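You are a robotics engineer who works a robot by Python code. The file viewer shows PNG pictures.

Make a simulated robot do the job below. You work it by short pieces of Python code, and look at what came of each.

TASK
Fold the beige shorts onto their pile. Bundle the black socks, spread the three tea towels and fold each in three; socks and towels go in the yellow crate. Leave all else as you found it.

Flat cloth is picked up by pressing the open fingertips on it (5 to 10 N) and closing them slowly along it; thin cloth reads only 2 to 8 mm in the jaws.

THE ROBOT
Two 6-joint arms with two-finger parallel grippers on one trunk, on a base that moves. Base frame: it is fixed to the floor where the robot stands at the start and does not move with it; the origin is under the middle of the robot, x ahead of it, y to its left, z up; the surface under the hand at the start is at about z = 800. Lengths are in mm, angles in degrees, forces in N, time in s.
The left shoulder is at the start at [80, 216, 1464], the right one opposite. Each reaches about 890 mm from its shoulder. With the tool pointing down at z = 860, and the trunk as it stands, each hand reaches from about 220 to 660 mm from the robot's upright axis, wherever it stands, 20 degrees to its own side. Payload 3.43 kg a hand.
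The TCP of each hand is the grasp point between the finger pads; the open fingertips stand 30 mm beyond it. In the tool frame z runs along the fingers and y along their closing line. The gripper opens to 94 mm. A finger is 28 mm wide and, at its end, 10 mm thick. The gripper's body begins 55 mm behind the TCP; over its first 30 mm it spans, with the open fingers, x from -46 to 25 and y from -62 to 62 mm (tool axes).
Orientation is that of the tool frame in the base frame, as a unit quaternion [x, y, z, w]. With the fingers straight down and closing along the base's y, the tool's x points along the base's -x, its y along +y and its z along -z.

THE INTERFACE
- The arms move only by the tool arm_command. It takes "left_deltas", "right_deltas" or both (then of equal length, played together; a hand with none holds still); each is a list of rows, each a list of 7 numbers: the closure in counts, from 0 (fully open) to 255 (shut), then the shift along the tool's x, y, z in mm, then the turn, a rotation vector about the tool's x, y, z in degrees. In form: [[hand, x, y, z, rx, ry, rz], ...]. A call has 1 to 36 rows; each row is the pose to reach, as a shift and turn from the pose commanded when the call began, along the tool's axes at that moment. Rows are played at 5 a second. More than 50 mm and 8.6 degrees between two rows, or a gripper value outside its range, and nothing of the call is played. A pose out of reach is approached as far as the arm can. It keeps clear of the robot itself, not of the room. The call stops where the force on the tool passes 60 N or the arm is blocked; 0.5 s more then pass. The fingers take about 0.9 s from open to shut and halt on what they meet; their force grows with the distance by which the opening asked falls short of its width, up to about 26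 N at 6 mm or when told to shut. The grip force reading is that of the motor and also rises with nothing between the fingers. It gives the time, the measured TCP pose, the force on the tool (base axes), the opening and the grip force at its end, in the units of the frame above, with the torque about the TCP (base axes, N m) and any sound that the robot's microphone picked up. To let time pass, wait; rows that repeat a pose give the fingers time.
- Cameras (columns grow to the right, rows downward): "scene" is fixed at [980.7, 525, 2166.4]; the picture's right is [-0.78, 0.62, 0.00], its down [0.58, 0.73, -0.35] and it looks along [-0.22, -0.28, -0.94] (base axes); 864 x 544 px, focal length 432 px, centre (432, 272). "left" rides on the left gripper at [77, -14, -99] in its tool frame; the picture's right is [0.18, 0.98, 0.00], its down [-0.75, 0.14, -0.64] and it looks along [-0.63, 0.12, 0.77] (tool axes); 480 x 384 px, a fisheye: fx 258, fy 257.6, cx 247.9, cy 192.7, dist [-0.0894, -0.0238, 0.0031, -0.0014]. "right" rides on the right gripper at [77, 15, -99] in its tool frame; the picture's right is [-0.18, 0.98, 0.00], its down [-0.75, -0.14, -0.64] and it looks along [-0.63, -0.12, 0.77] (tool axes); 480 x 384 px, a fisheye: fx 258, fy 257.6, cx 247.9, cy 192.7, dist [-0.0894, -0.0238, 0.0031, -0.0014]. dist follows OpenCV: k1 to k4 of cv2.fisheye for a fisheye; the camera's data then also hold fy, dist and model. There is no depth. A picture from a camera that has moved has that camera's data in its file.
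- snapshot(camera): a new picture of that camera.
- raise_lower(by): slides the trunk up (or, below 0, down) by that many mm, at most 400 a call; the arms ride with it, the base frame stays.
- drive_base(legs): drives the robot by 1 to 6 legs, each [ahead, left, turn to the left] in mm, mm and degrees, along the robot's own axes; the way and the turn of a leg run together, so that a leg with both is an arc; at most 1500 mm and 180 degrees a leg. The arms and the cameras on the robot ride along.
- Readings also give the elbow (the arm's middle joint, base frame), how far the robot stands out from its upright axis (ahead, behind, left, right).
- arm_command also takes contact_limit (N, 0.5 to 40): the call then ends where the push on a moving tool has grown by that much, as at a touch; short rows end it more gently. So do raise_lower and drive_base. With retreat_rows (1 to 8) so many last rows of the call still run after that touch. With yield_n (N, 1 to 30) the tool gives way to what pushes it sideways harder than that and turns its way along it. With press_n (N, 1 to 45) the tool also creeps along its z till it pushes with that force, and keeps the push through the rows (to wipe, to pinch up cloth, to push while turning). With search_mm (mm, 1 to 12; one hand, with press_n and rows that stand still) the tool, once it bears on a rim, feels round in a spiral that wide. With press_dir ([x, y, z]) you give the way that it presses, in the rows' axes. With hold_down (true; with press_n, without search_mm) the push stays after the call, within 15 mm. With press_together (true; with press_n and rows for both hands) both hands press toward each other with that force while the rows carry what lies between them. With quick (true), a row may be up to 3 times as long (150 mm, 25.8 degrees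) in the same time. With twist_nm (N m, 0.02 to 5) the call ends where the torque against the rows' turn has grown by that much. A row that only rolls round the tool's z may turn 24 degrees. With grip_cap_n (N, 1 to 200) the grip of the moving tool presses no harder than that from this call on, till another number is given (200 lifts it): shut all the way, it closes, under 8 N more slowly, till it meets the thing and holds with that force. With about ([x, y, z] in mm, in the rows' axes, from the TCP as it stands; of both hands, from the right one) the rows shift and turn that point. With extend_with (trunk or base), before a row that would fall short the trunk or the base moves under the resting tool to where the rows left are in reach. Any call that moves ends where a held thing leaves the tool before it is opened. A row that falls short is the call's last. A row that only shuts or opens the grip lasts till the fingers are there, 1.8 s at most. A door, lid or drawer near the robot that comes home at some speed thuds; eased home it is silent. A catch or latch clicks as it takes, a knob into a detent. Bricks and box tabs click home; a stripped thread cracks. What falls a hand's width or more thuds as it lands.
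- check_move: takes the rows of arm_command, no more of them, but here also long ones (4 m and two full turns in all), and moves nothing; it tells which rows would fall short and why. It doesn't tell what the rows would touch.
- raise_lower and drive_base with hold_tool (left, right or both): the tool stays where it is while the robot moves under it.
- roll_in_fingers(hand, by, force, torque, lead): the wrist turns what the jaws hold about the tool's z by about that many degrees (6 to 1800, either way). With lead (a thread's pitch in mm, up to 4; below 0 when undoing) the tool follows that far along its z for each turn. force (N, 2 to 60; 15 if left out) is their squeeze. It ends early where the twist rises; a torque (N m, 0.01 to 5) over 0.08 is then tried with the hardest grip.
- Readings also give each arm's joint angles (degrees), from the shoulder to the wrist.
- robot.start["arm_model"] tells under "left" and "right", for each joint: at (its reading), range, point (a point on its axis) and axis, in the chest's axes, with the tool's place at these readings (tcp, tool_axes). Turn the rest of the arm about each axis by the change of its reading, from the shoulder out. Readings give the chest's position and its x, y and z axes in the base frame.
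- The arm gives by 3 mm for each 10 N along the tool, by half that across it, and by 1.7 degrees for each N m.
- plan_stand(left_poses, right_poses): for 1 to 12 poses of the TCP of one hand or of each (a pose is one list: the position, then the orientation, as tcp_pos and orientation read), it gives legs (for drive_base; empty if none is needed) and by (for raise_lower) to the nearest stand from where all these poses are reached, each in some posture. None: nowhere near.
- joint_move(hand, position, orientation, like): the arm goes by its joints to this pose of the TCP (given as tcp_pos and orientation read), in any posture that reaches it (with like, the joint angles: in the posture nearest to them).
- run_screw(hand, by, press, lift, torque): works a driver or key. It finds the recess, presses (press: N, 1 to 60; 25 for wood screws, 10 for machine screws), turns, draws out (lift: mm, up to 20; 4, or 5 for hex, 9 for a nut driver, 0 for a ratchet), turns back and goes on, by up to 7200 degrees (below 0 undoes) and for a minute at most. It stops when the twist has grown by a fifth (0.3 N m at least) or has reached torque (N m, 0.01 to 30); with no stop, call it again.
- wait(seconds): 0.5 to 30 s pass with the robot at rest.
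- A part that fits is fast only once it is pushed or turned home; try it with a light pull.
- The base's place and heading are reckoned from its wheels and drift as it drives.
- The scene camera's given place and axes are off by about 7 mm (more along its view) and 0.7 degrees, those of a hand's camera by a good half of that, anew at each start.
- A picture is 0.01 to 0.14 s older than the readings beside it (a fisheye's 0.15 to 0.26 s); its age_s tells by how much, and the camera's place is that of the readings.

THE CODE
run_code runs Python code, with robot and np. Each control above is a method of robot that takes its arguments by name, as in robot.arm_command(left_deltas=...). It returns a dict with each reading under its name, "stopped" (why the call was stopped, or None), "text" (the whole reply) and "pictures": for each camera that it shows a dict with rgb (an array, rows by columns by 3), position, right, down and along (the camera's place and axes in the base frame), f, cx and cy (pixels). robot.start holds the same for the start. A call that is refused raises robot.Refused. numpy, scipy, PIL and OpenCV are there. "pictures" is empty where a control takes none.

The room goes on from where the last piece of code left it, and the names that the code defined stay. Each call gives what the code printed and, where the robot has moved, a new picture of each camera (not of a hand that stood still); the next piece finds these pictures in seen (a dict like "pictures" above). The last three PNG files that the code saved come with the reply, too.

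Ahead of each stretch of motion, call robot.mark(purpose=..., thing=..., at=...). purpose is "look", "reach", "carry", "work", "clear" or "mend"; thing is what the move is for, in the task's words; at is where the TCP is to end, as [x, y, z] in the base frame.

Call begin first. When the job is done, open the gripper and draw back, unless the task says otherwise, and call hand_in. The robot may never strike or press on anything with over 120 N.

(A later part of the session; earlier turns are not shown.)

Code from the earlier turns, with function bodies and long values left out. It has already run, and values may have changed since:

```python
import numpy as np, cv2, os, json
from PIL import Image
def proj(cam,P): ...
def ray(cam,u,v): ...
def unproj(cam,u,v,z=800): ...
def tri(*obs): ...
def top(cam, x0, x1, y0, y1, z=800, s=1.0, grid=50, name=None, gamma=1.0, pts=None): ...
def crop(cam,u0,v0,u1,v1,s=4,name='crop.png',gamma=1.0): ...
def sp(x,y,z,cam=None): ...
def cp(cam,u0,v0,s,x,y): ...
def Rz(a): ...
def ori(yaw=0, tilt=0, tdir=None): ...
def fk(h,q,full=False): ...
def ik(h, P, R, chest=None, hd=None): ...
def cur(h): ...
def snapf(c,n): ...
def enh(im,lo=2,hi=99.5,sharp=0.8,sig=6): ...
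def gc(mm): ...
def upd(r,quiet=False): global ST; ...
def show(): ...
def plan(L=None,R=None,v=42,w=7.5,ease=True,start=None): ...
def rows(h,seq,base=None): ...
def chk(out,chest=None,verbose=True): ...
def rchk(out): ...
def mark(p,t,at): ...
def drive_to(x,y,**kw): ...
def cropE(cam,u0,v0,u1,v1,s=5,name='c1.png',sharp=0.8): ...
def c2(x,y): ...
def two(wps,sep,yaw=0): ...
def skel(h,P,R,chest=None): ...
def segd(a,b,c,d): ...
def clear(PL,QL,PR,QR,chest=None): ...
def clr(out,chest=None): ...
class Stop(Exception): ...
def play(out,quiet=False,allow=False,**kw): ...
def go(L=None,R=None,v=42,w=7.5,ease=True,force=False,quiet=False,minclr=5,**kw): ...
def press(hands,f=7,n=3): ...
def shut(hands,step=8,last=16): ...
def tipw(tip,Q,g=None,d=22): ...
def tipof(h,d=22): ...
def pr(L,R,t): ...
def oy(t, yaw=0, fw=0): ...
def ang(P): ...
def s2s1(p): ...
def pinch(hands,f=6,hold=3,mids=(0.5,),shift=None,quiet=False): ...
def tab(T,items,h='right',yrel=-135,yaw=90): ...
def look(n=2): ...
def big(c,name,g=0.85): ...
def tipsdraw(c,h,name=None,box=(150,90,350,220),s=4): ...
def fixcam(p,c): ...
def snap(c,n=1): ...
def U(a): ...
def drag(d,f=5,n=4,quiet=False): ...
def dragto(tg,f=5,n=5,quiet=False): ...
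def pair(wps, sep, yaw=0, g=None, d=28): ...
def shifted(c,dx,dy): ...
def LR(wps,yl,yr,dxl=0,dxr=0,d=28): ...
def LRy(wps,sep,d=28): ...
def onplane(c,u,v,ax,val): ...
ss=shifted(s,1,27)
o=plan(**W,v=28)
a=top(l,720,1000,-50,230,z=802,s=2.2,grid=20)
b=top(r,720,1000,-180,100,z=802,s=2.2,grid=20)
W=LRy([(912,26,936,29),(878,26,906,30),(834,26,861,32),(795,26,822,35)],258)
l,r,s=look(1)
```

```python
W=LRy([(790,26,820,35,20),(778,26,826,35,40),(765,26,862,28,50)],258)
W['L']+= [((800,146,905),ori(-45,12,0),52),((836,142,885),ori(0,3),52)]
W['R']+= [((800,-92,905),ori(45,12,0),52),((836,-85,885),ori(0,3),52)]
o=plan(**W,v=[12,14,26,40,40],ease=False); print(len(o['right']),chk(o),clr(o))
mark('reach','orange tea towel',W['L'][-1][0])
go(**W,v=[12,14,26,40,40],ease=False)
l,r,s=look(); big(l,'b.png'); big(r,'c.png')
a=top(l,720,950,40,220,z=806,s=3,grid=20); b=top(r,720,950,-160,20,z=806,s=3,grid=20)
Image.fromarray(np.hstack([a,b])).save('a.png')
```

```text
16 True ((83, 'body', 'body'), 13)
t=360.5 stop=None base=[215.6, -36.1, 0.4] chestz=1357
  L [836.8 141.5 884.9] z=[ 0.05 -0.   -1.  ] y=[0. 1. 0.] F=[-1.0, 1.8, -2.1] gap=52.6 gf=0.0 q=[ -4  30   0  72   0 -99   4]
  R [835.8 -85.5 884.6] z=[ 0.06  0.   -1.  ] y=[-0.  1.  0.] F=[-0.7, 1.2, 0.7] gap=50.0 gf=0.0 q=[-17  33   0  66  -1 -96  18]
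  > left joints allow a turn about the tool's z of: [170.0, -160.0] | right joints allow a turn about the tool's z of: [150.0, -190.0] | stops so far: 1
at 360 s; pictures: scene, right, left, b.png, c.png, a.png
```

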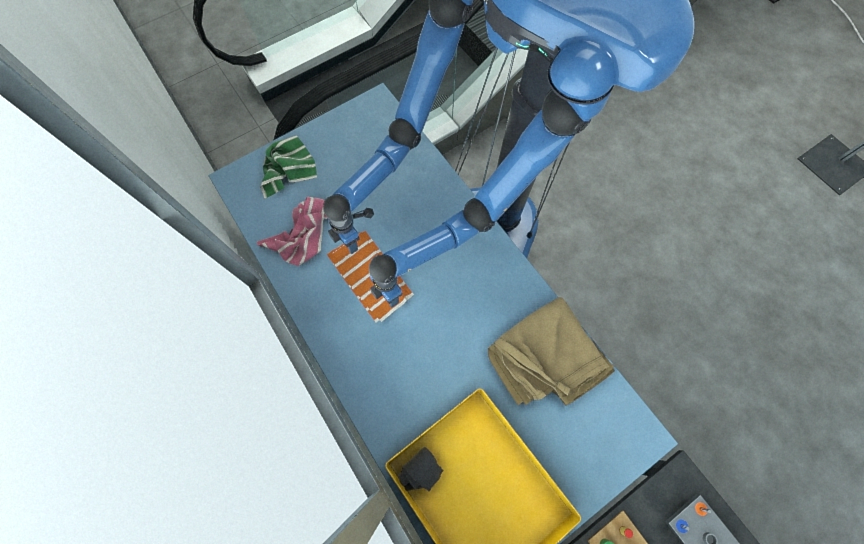

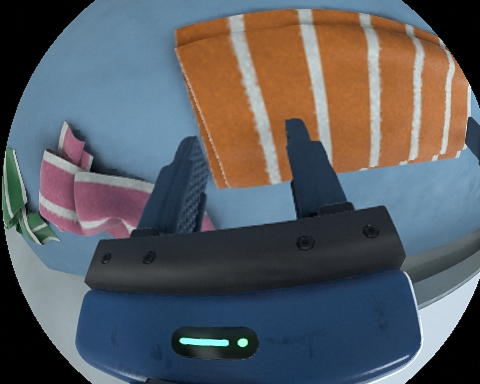

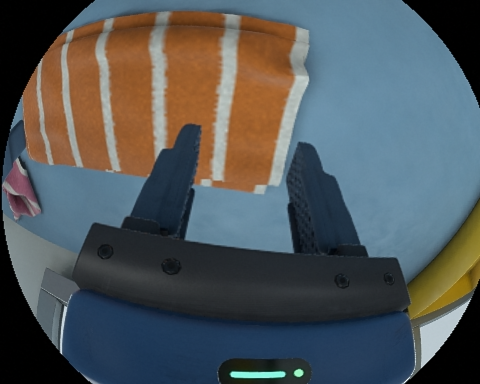

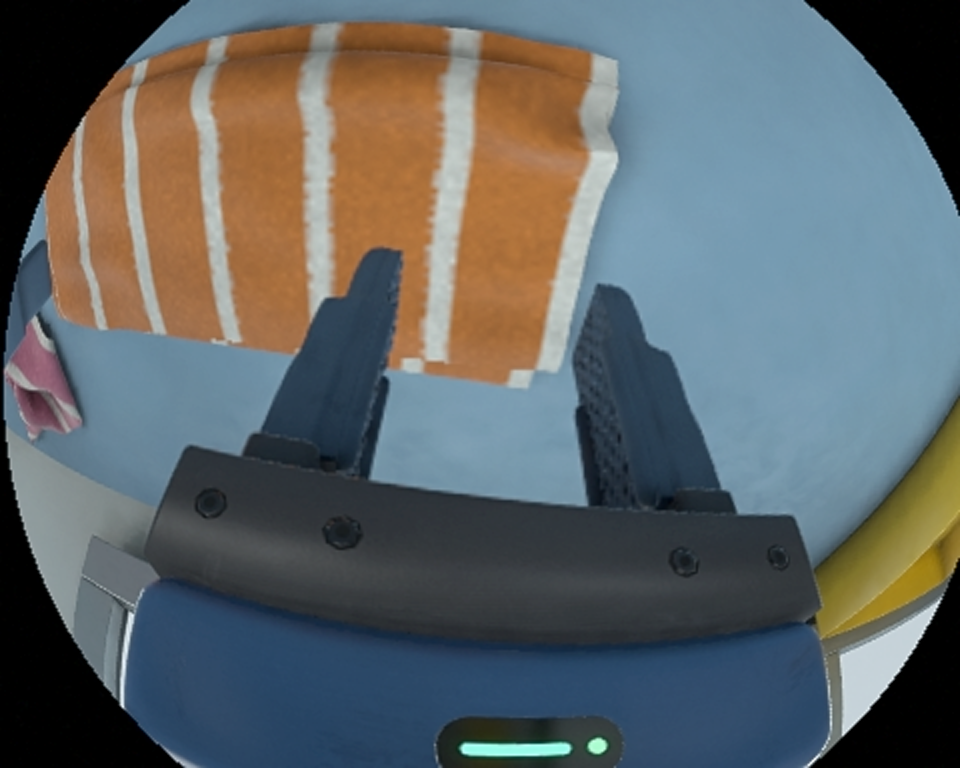

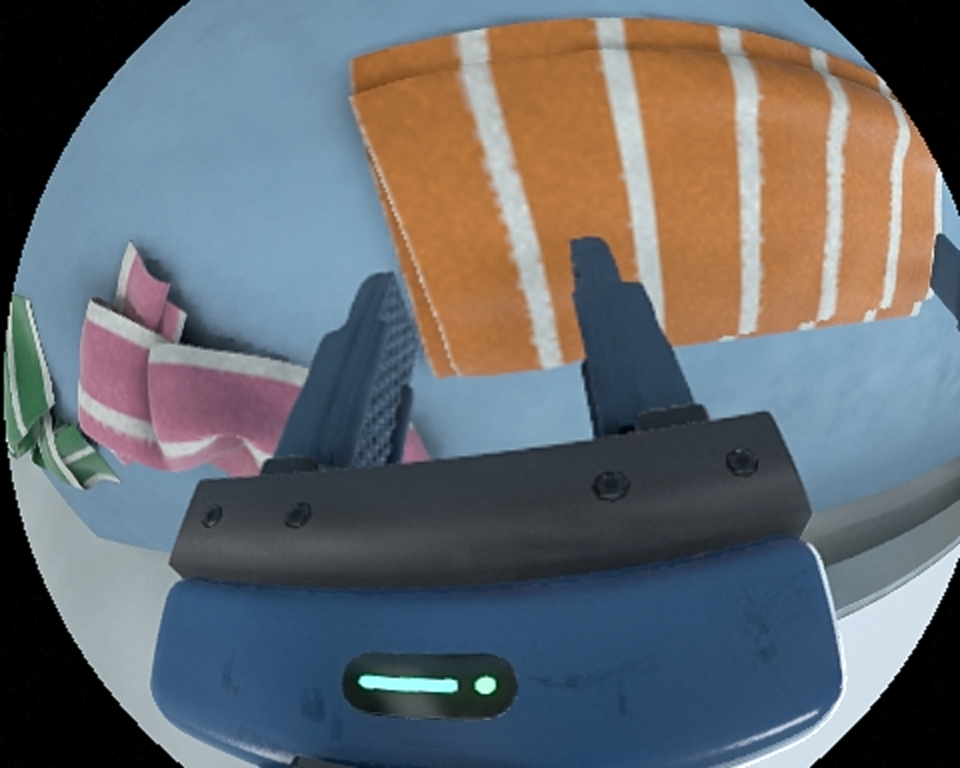

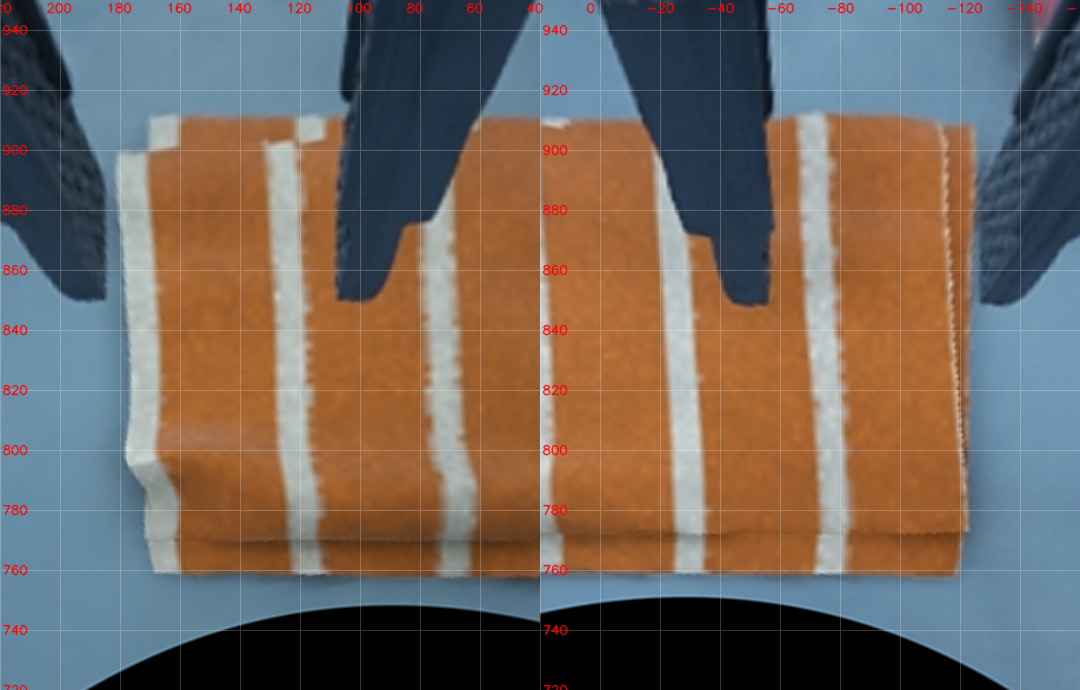

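```python
Q=ori(0,0)
mark('reach','orange tea towel',(837,139,834))
go(L=[((837,139,856),Q,54),((837,139,838),Q,54)],R=[((837,-87,856),Q,54),((837,-87,838),Q,54)],v=20,quiet=True)
pinch(['left','right'],f=8,hold=4,mids=(0.33,0.66),shift={'left':(0,-20),'right':(0,20)})
l,r,s=look(1); big(l,'b.png'); big(r,'c.png')
```

```text
t=364.7 stop=None base=[215.6, -36.1, 0.4] chestz=1358
  L [838.2 120.2 833.5] z=[ 0.01  0.   -1.  ] y=[-0.  1.  0.] F=[0.0, 1.3, 8.6] gap=11.2 gf=24.0 q=[ -7  32   0  58   0 -90   6]
  R [836.6 -65.6 833.7] z=[ 0.  0. -1.] y=[-0.01  1.    0.  ] F=[-0.5, -0.5, 4.6] gap=11.0 gf=26.0 q=[-19  38   0  48   0 -86  19]
  > left joints allow a turn about the tool's z of: [170.0, -160.0] | right joints allow a turn about the tool's z of: [150.0, -190.0] | stops so far: 1
at 365 s; pictures: scene, right, left, b.png, c.png
```

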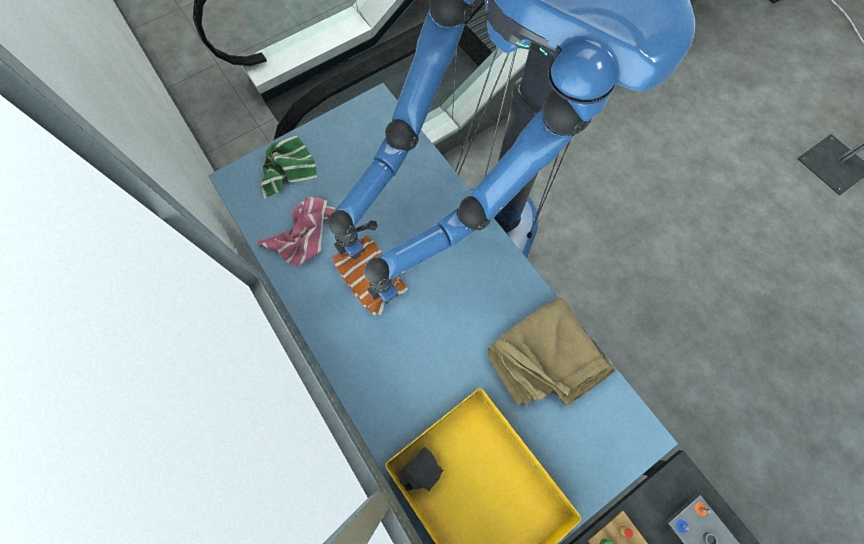

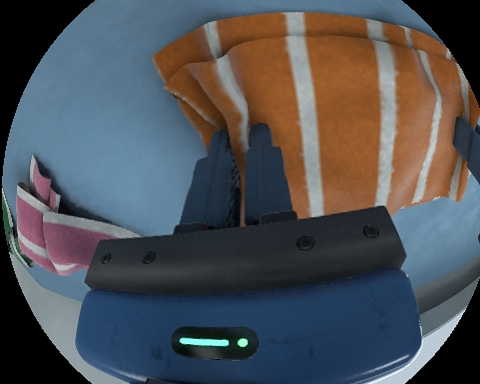

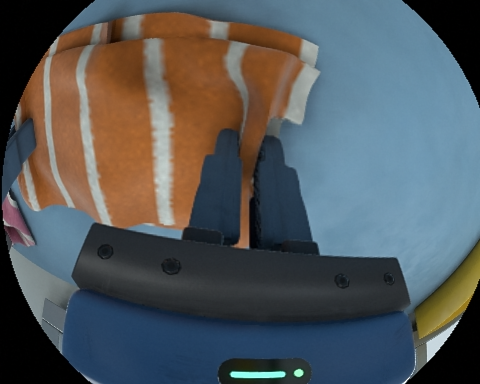

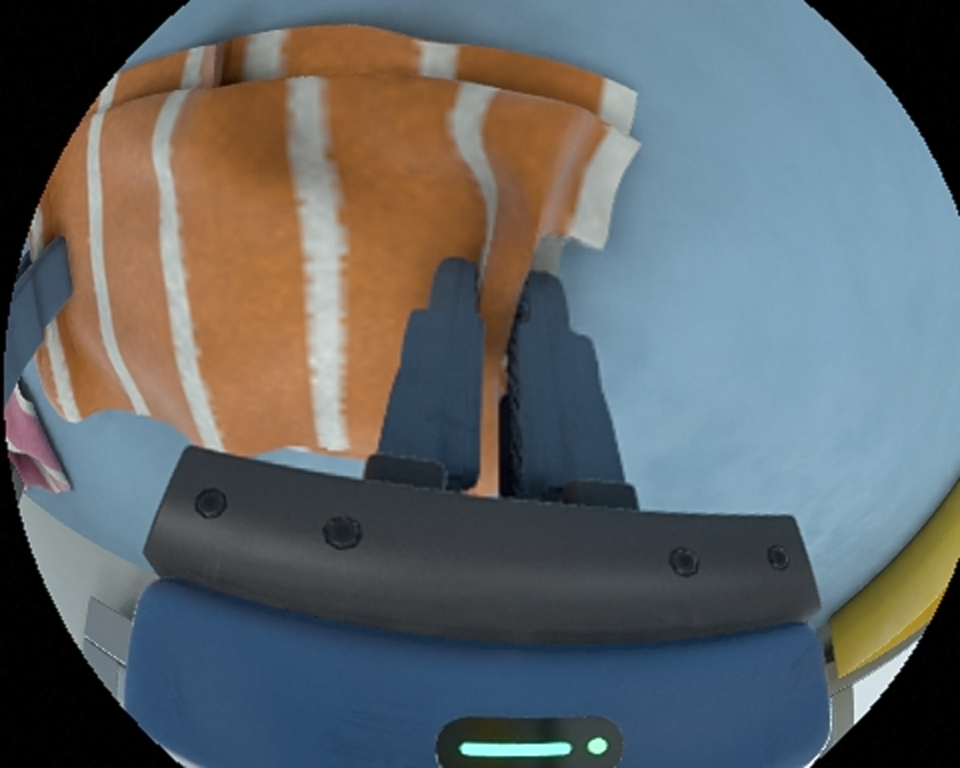

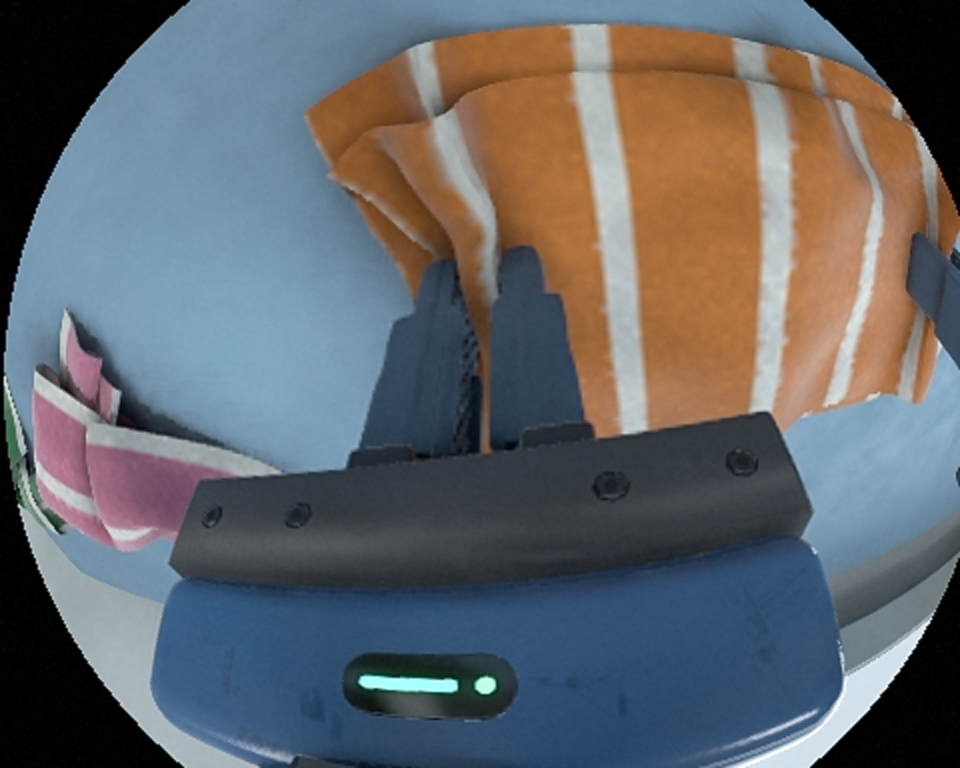

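```python
Q=ori(0,0)
mark('carry','orange tea towel',(850,171,1005))
go(L=[((838,124,858),Q,None),((850,171,868),Q,None)],R=[((837,-56,858),Q,None),((850,-7,868),Q,None)],v=20,quiet=True)
upd(robot.raise_lower(by=140))
l,r,s=look(1); big(l,'b.png'); big(r,'c.png'); cropE(s,300,200,460,340,6,'a.png')
```

```text
t=368.7 stop=None base=[215.6, -36.1, 0.4] chestz=1497
  L [ 849.5  170.5 1002.4] z=[-0.01 -0.   -1.  ] y=[-0.  1.  0.] F=[0.3, -0.9, 0.2] gap=10.8 gf=25.9 q=[ -1  34   0  62   0 -96   1]
  R [ 850.6   -8.2 1003.2] z=[-0.01 -0.01 -1.  ] y=[ 0.    1.   -0.01] F=[-1.3, 0.8, -1.6] gap=10.7 gf=26.4 q=[-24  47   0  37   0 -85  24]
  > stops so far: 1
at 369 s; pictures: scene, right, left, b.png, c.png, a.png
```

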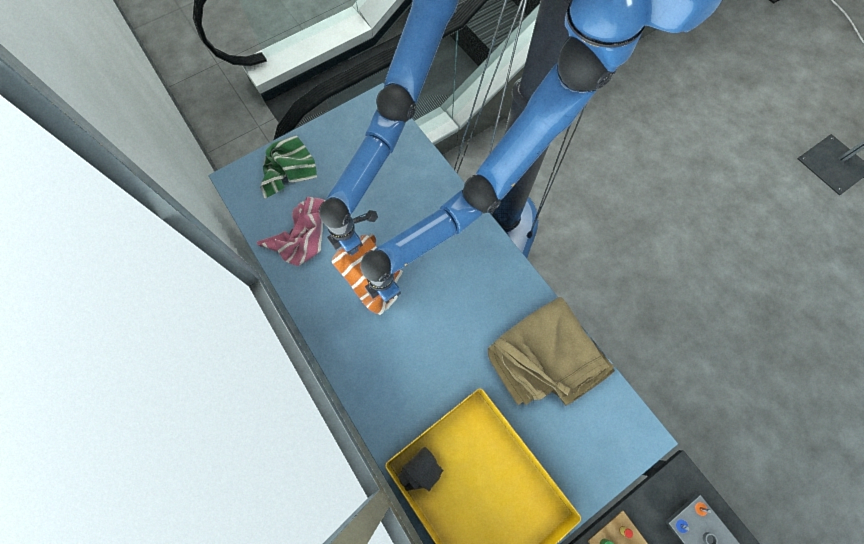

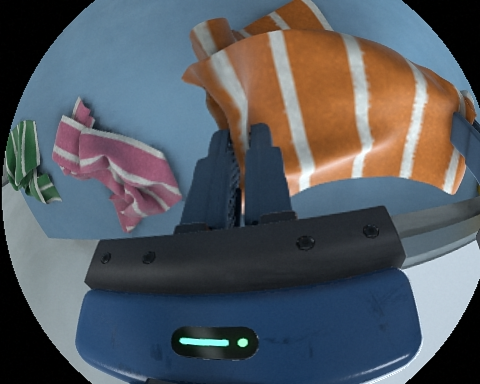

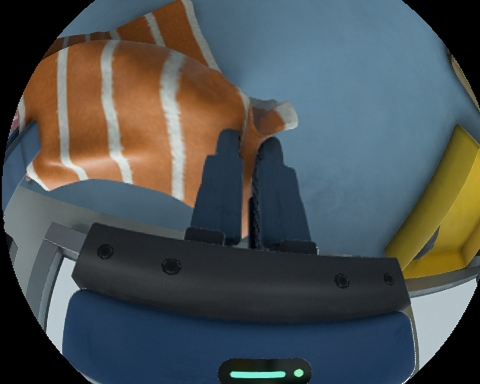

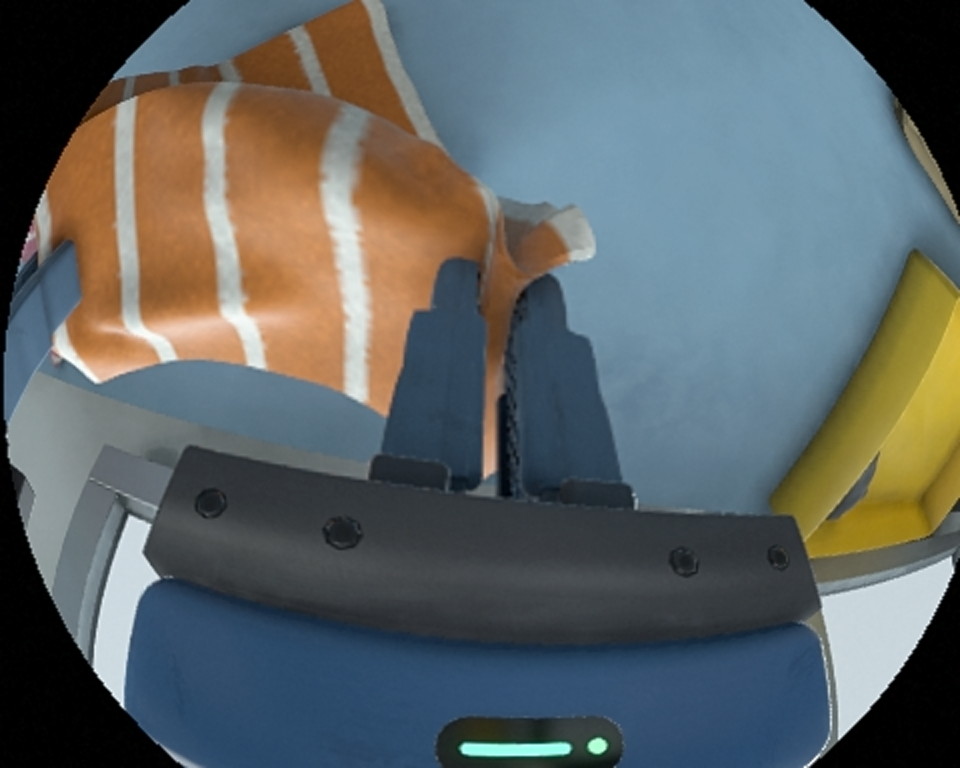

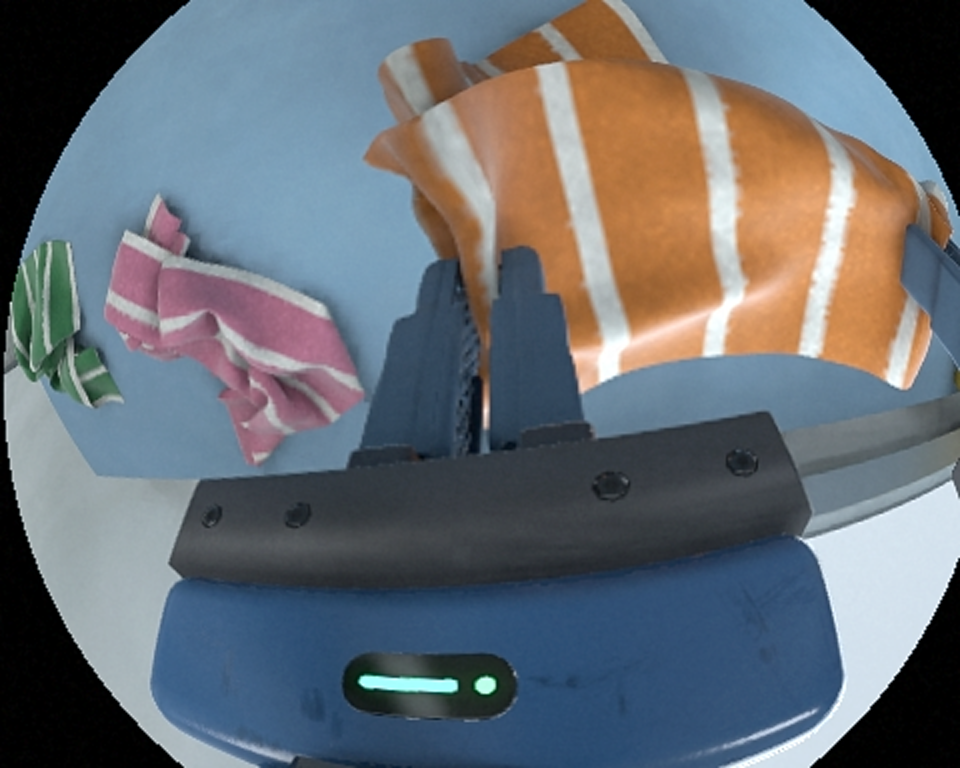

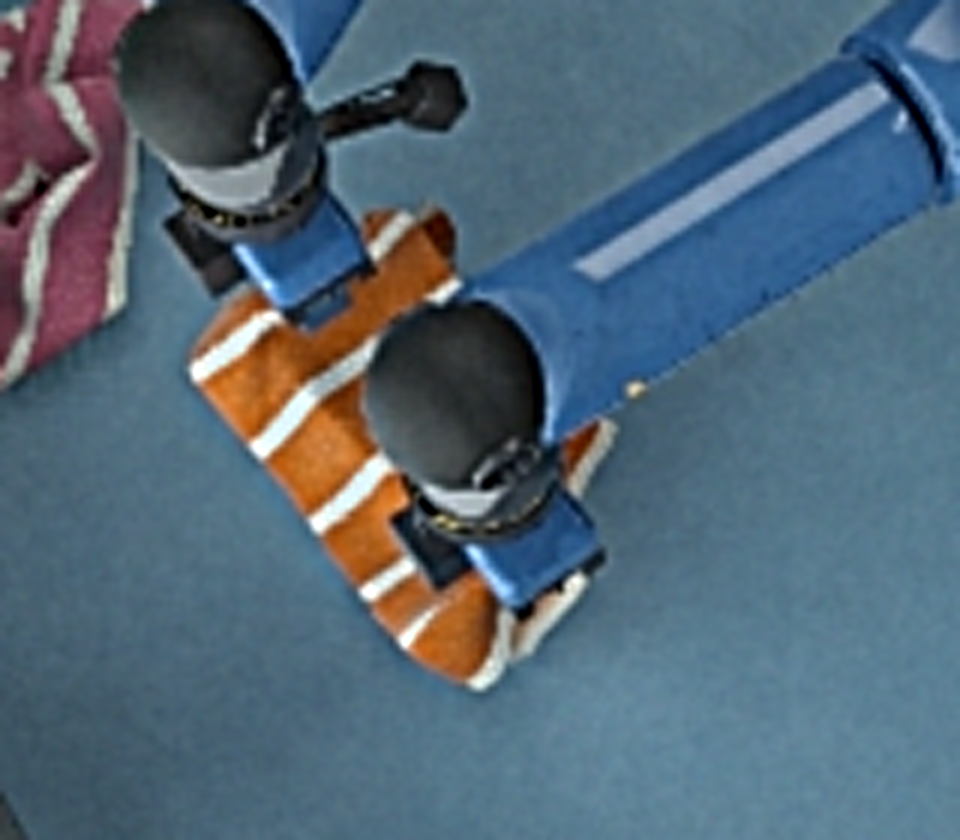

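```python
l,r,s=look(3); ss=shifted(s,1,27)
print('A corner',unproj(l,186,-2,802),unproj(r,304,-2,802),unproj(ss,300+612/6,200+425/6,802))
print(tri((l,186,-2),(r,304,-2)))
cropE(s,320,215,420,330,9,'a.png'); cropE(l,0,0,320,230,4,'b.png',0.3); cropE(r,160,0,480,230,4,'c.png',0.3)
```

```text
A corner [742.8679752   78.83050624 802.        ] [746.35127624  79.23991432 802.        ] [738.91241157  84.10886989 802.        ]
(array([744.68980818,  79.08989456, 802.79600919]), [np.float64(1.7335941494447047), np.float64(1.7335941494445557)])
at 369 s; pictures: a.png, b.png, c.png
```

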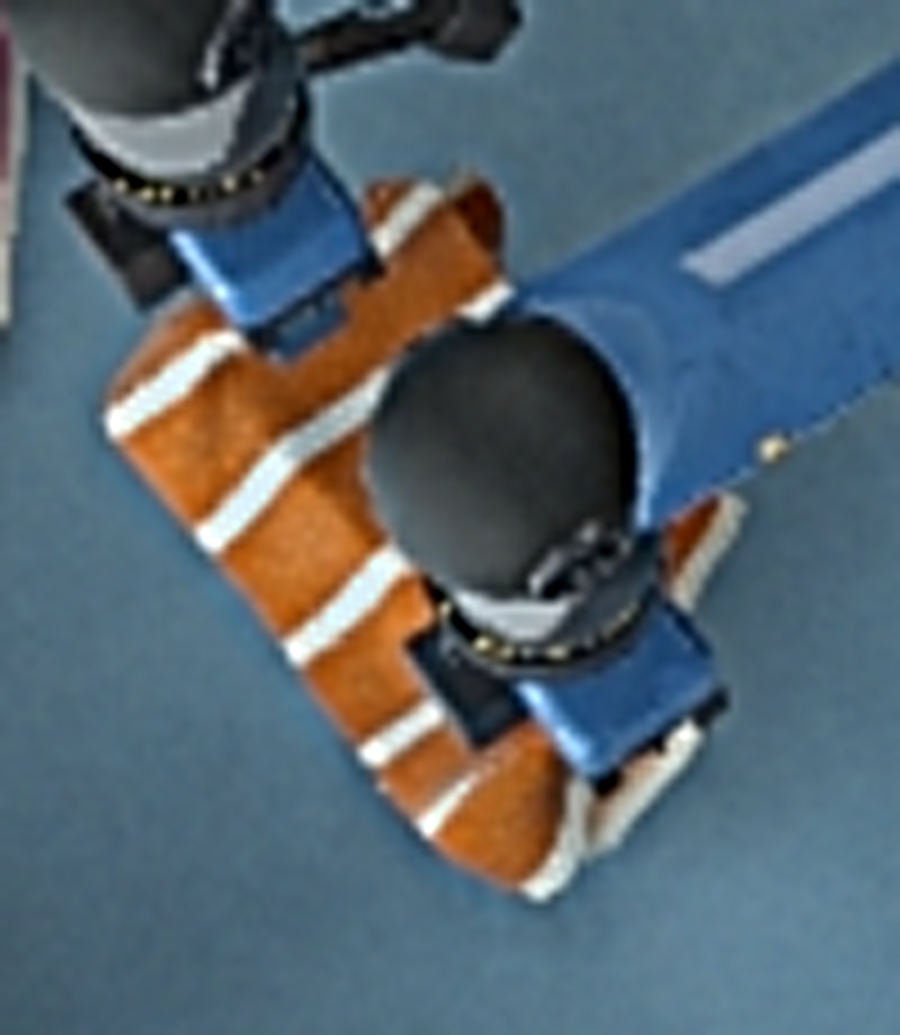

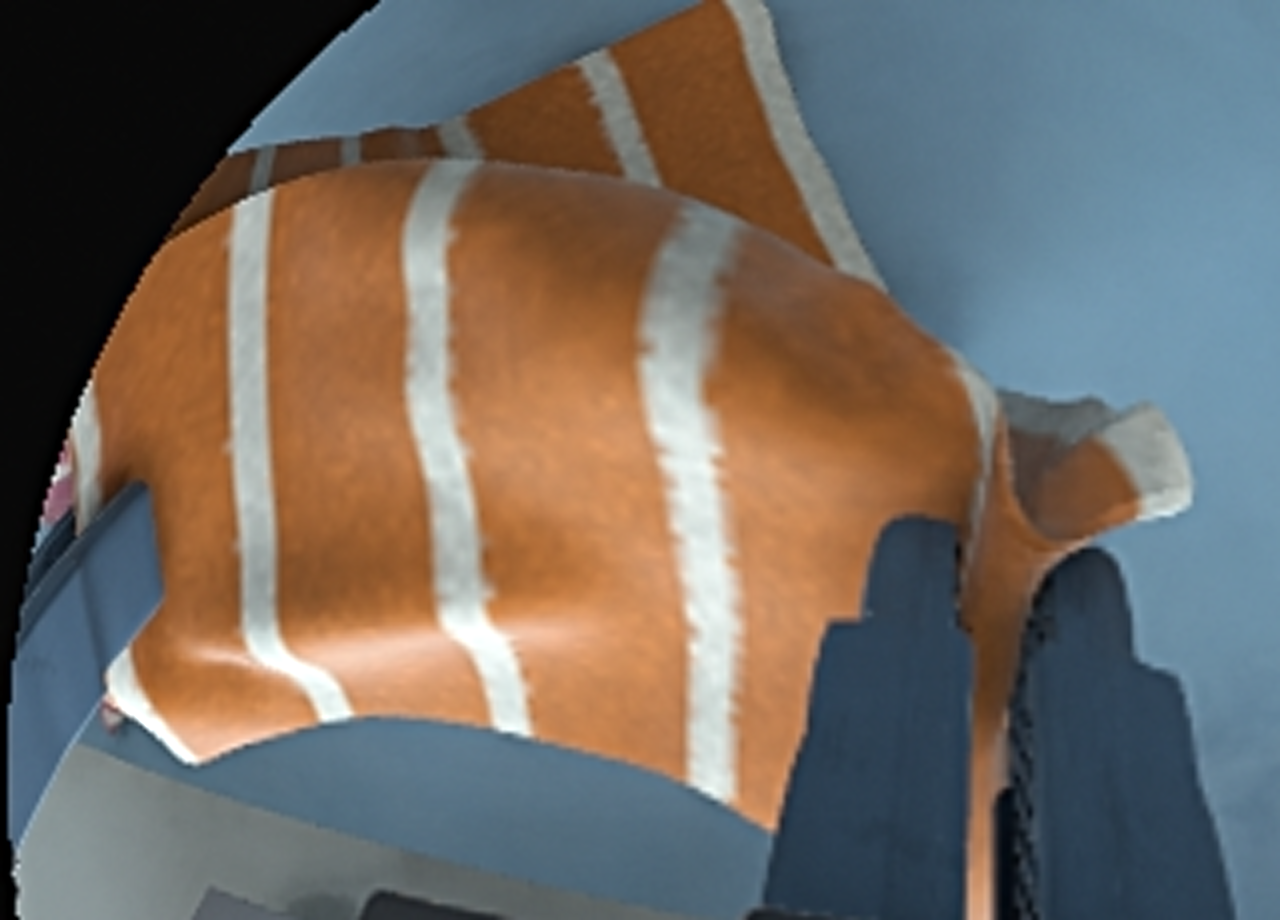

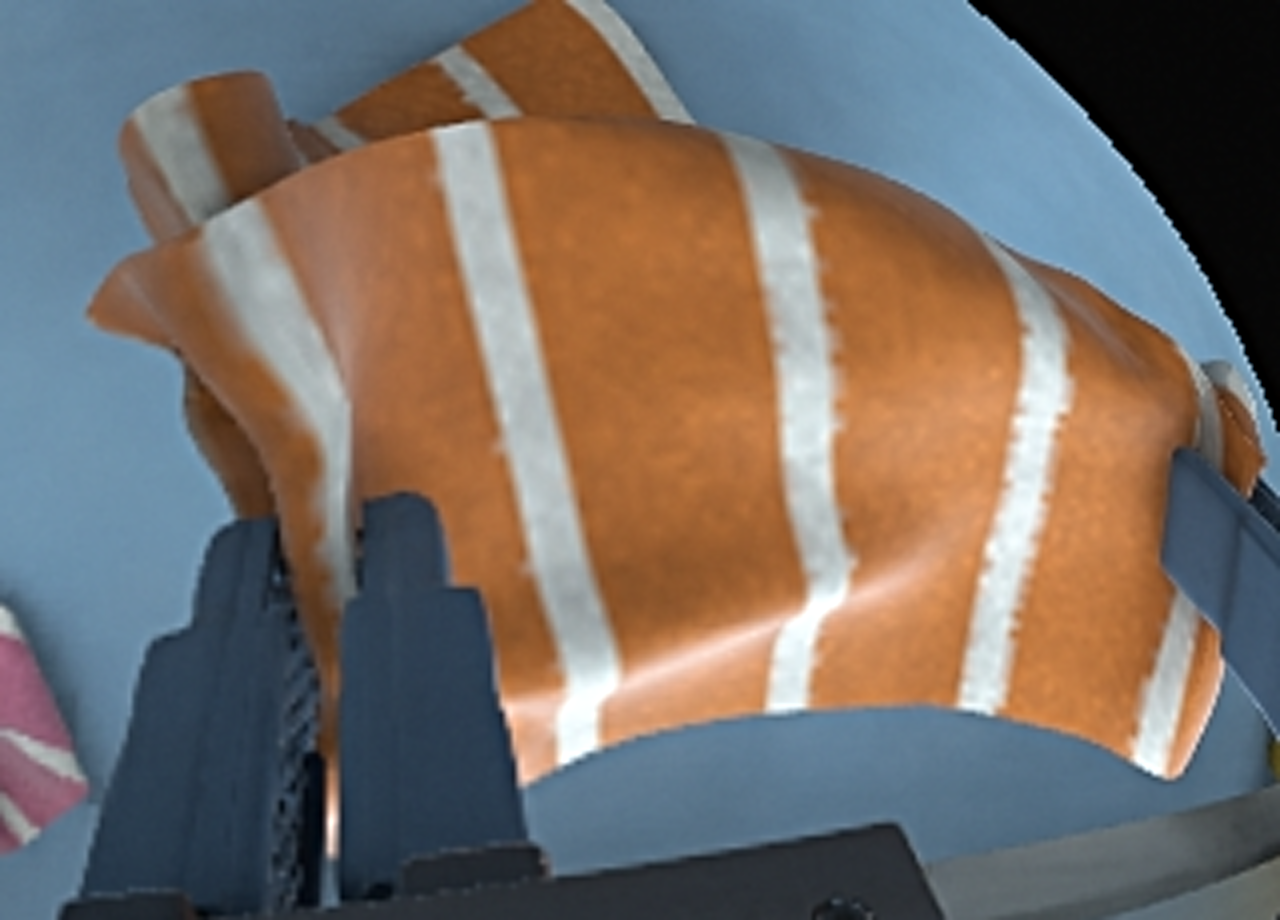

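```python
Q=ori(0,0)
mark('mend','orange tea towel',(868,110,838))
go(L=[((856,140,985),Q,None)],R=[((856,-42,985),Q,None)],v=26,quiet=True)
upd(robot.raise_lower(by=-125),True)
go(L=[((872,112,838),ori(0,6),None)],R=[((872,-72,838),ori(0,6),None)],v=14)
l,r,s=look(1); big(l,'b.png'); big(r,'c.png'); top(shifted(s,1,27),650,1000,-200,250,z=805,s=2,name='a.png')
```

```text
t=373.7 stop=None base=[215.6, -36.1, 0.4] chestz=1372
  L [871.5 112.  837.8] z=[ 0.11  0.   -0.99] y=[0.01 1.   0.  ] F=[-0.5, 0.0, 0.6] gap=10.8 gf=26.5 q=[ -7  36   0  51  -1 -80   7]
  R [871.7 -72.  837.2] z=[ 0.1   0.01 -0.99] y=[-0.01  1.    0.01] F=[-0.8, 1.2, 1.3] gap=10.7 gf=24.8 q=[-18  42   0  38  -2 -75  18]
  > left joints allow a turn about the tool's z of: [180.0, -160.0] | right joints allow a turn about the tool's z of: [150.0, -190.0] | stops so far: 1
at 374 s; pictures: scene, right, left, b.png, c.png, a.png
```

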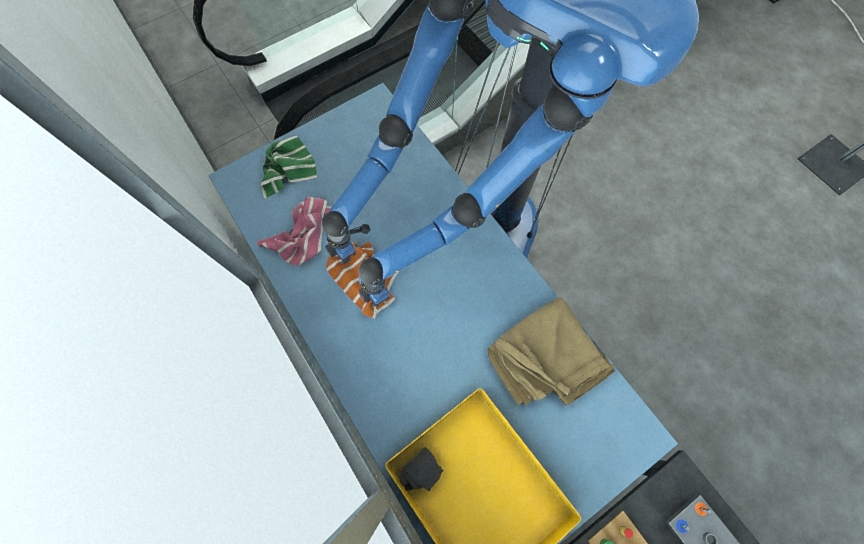

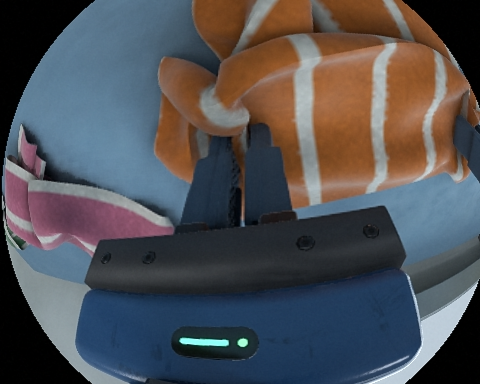

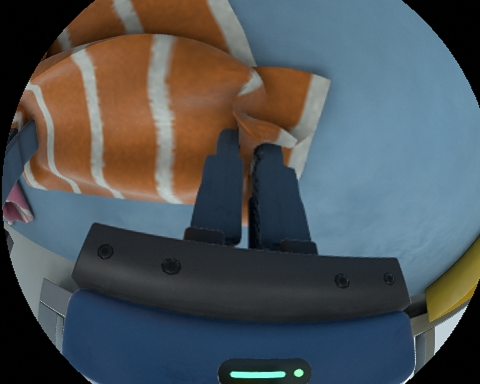

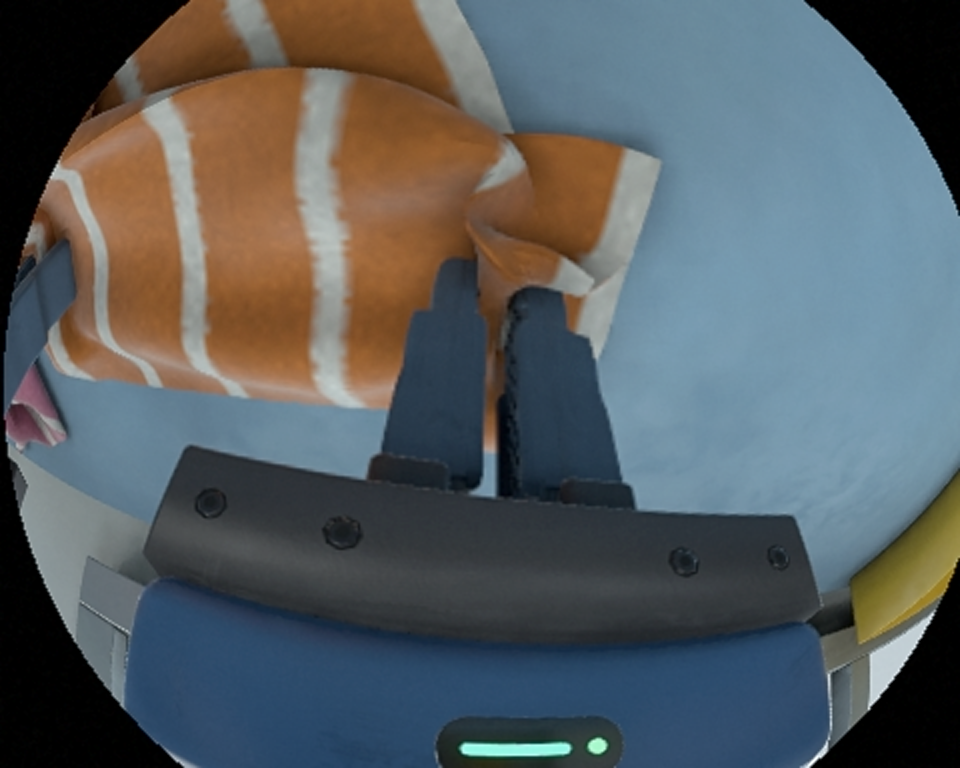

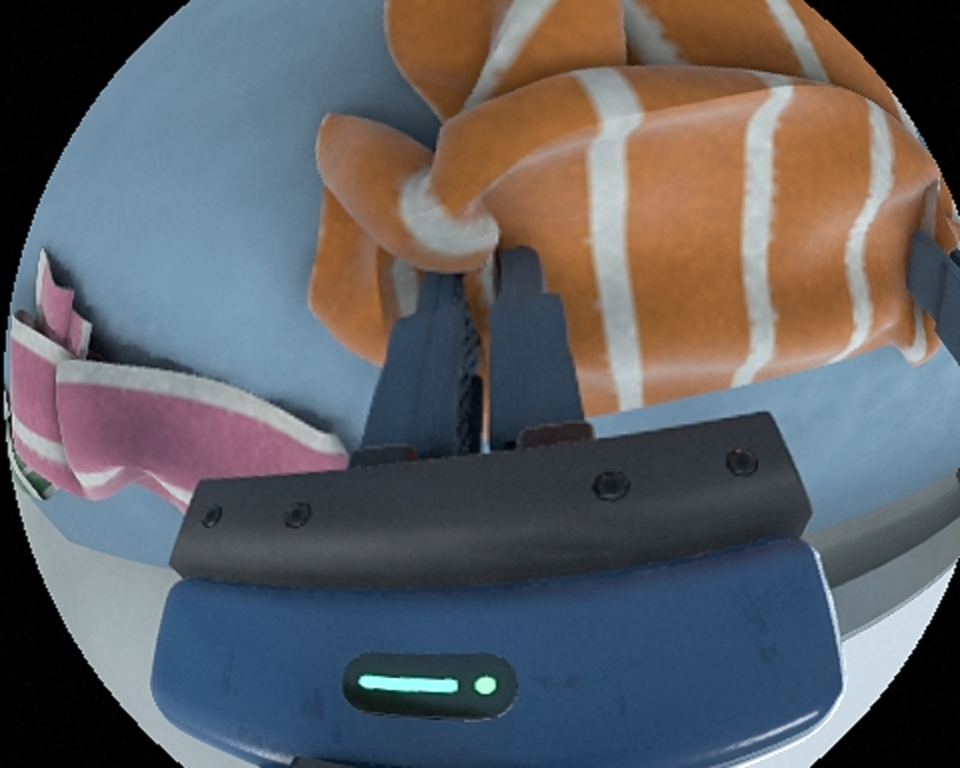

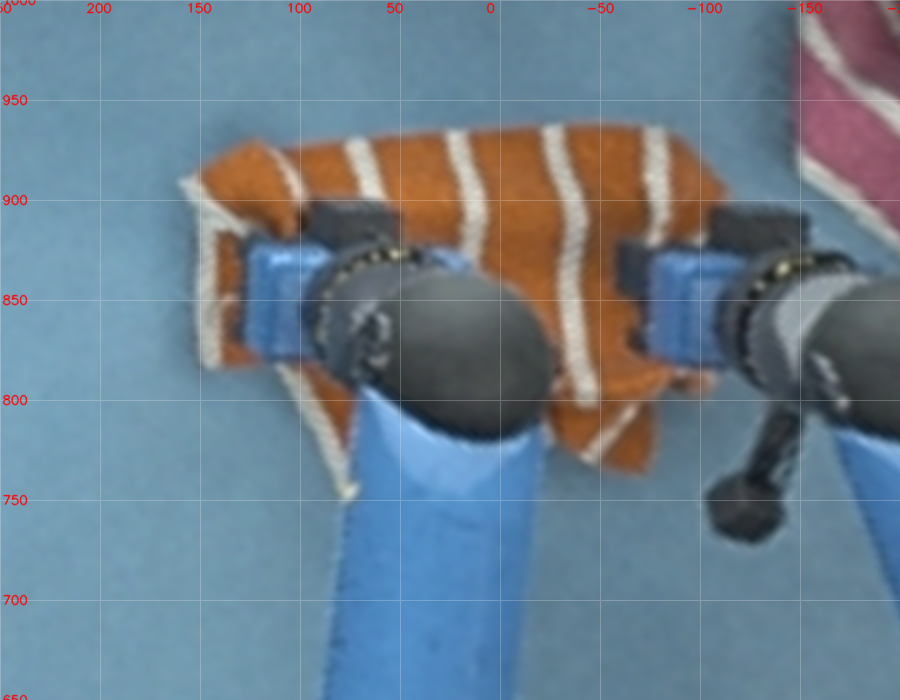

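```python
mark('mend','orange tea towel',(770,110,915))
Lw=[((872,116,842),None,36),((866,120,885),ori(-10,8,0),45),((765,120,920),ori(-90,8,0),54)]
Rw=[((872,-76,842),None,36),((866,-82,885),ori(10,8,0),45),((765,-105,920),ori(90,8,0),54)]
go(L=Lw,R=Rw,v=[10,24,40],ease=False)
l,r,s=look(); big(l,'b.png'); big(r,'c.png')
a=top(l,700,960,-130,180,z=803,s=2.3,grid=20); b=top(r,700,960,-150,160,z=803,s=2.3,grid=20)
Image.fromarray(np.hstack([a,b])).save('a.png')
```

```text
t=377.4 stop=None base=[215.6, -36.1, 0.4] chestz=1372
  L [766.2 120.1 919.5] z=[ 0.14 -0.   -0.99] y=[0.99 0.   0.14] F=[-0.3, 0.8, -0.5] gap=54.5 gf=0.0 q=[  -8   16    0   97   -1 -105  -82]
  R [ 764.7 -104.2  919.1] z=[ 0.14 -0.   -0.99] y=[-0.99  0.   -0.14] F=[1.6, -0.5, 0.4] gap=54.8 gf=0.0 q=[ -19   18    0   93   -3 -104  -72]
  > left joints allow a turn about the tool's z of: [90.0, -250.0] | right joints allow a turn about the tool's z of: [240.0, -100.0] | stops so far: 1
at 377 s; pictures: scene, right, left, b.png, c.png, a.png
```

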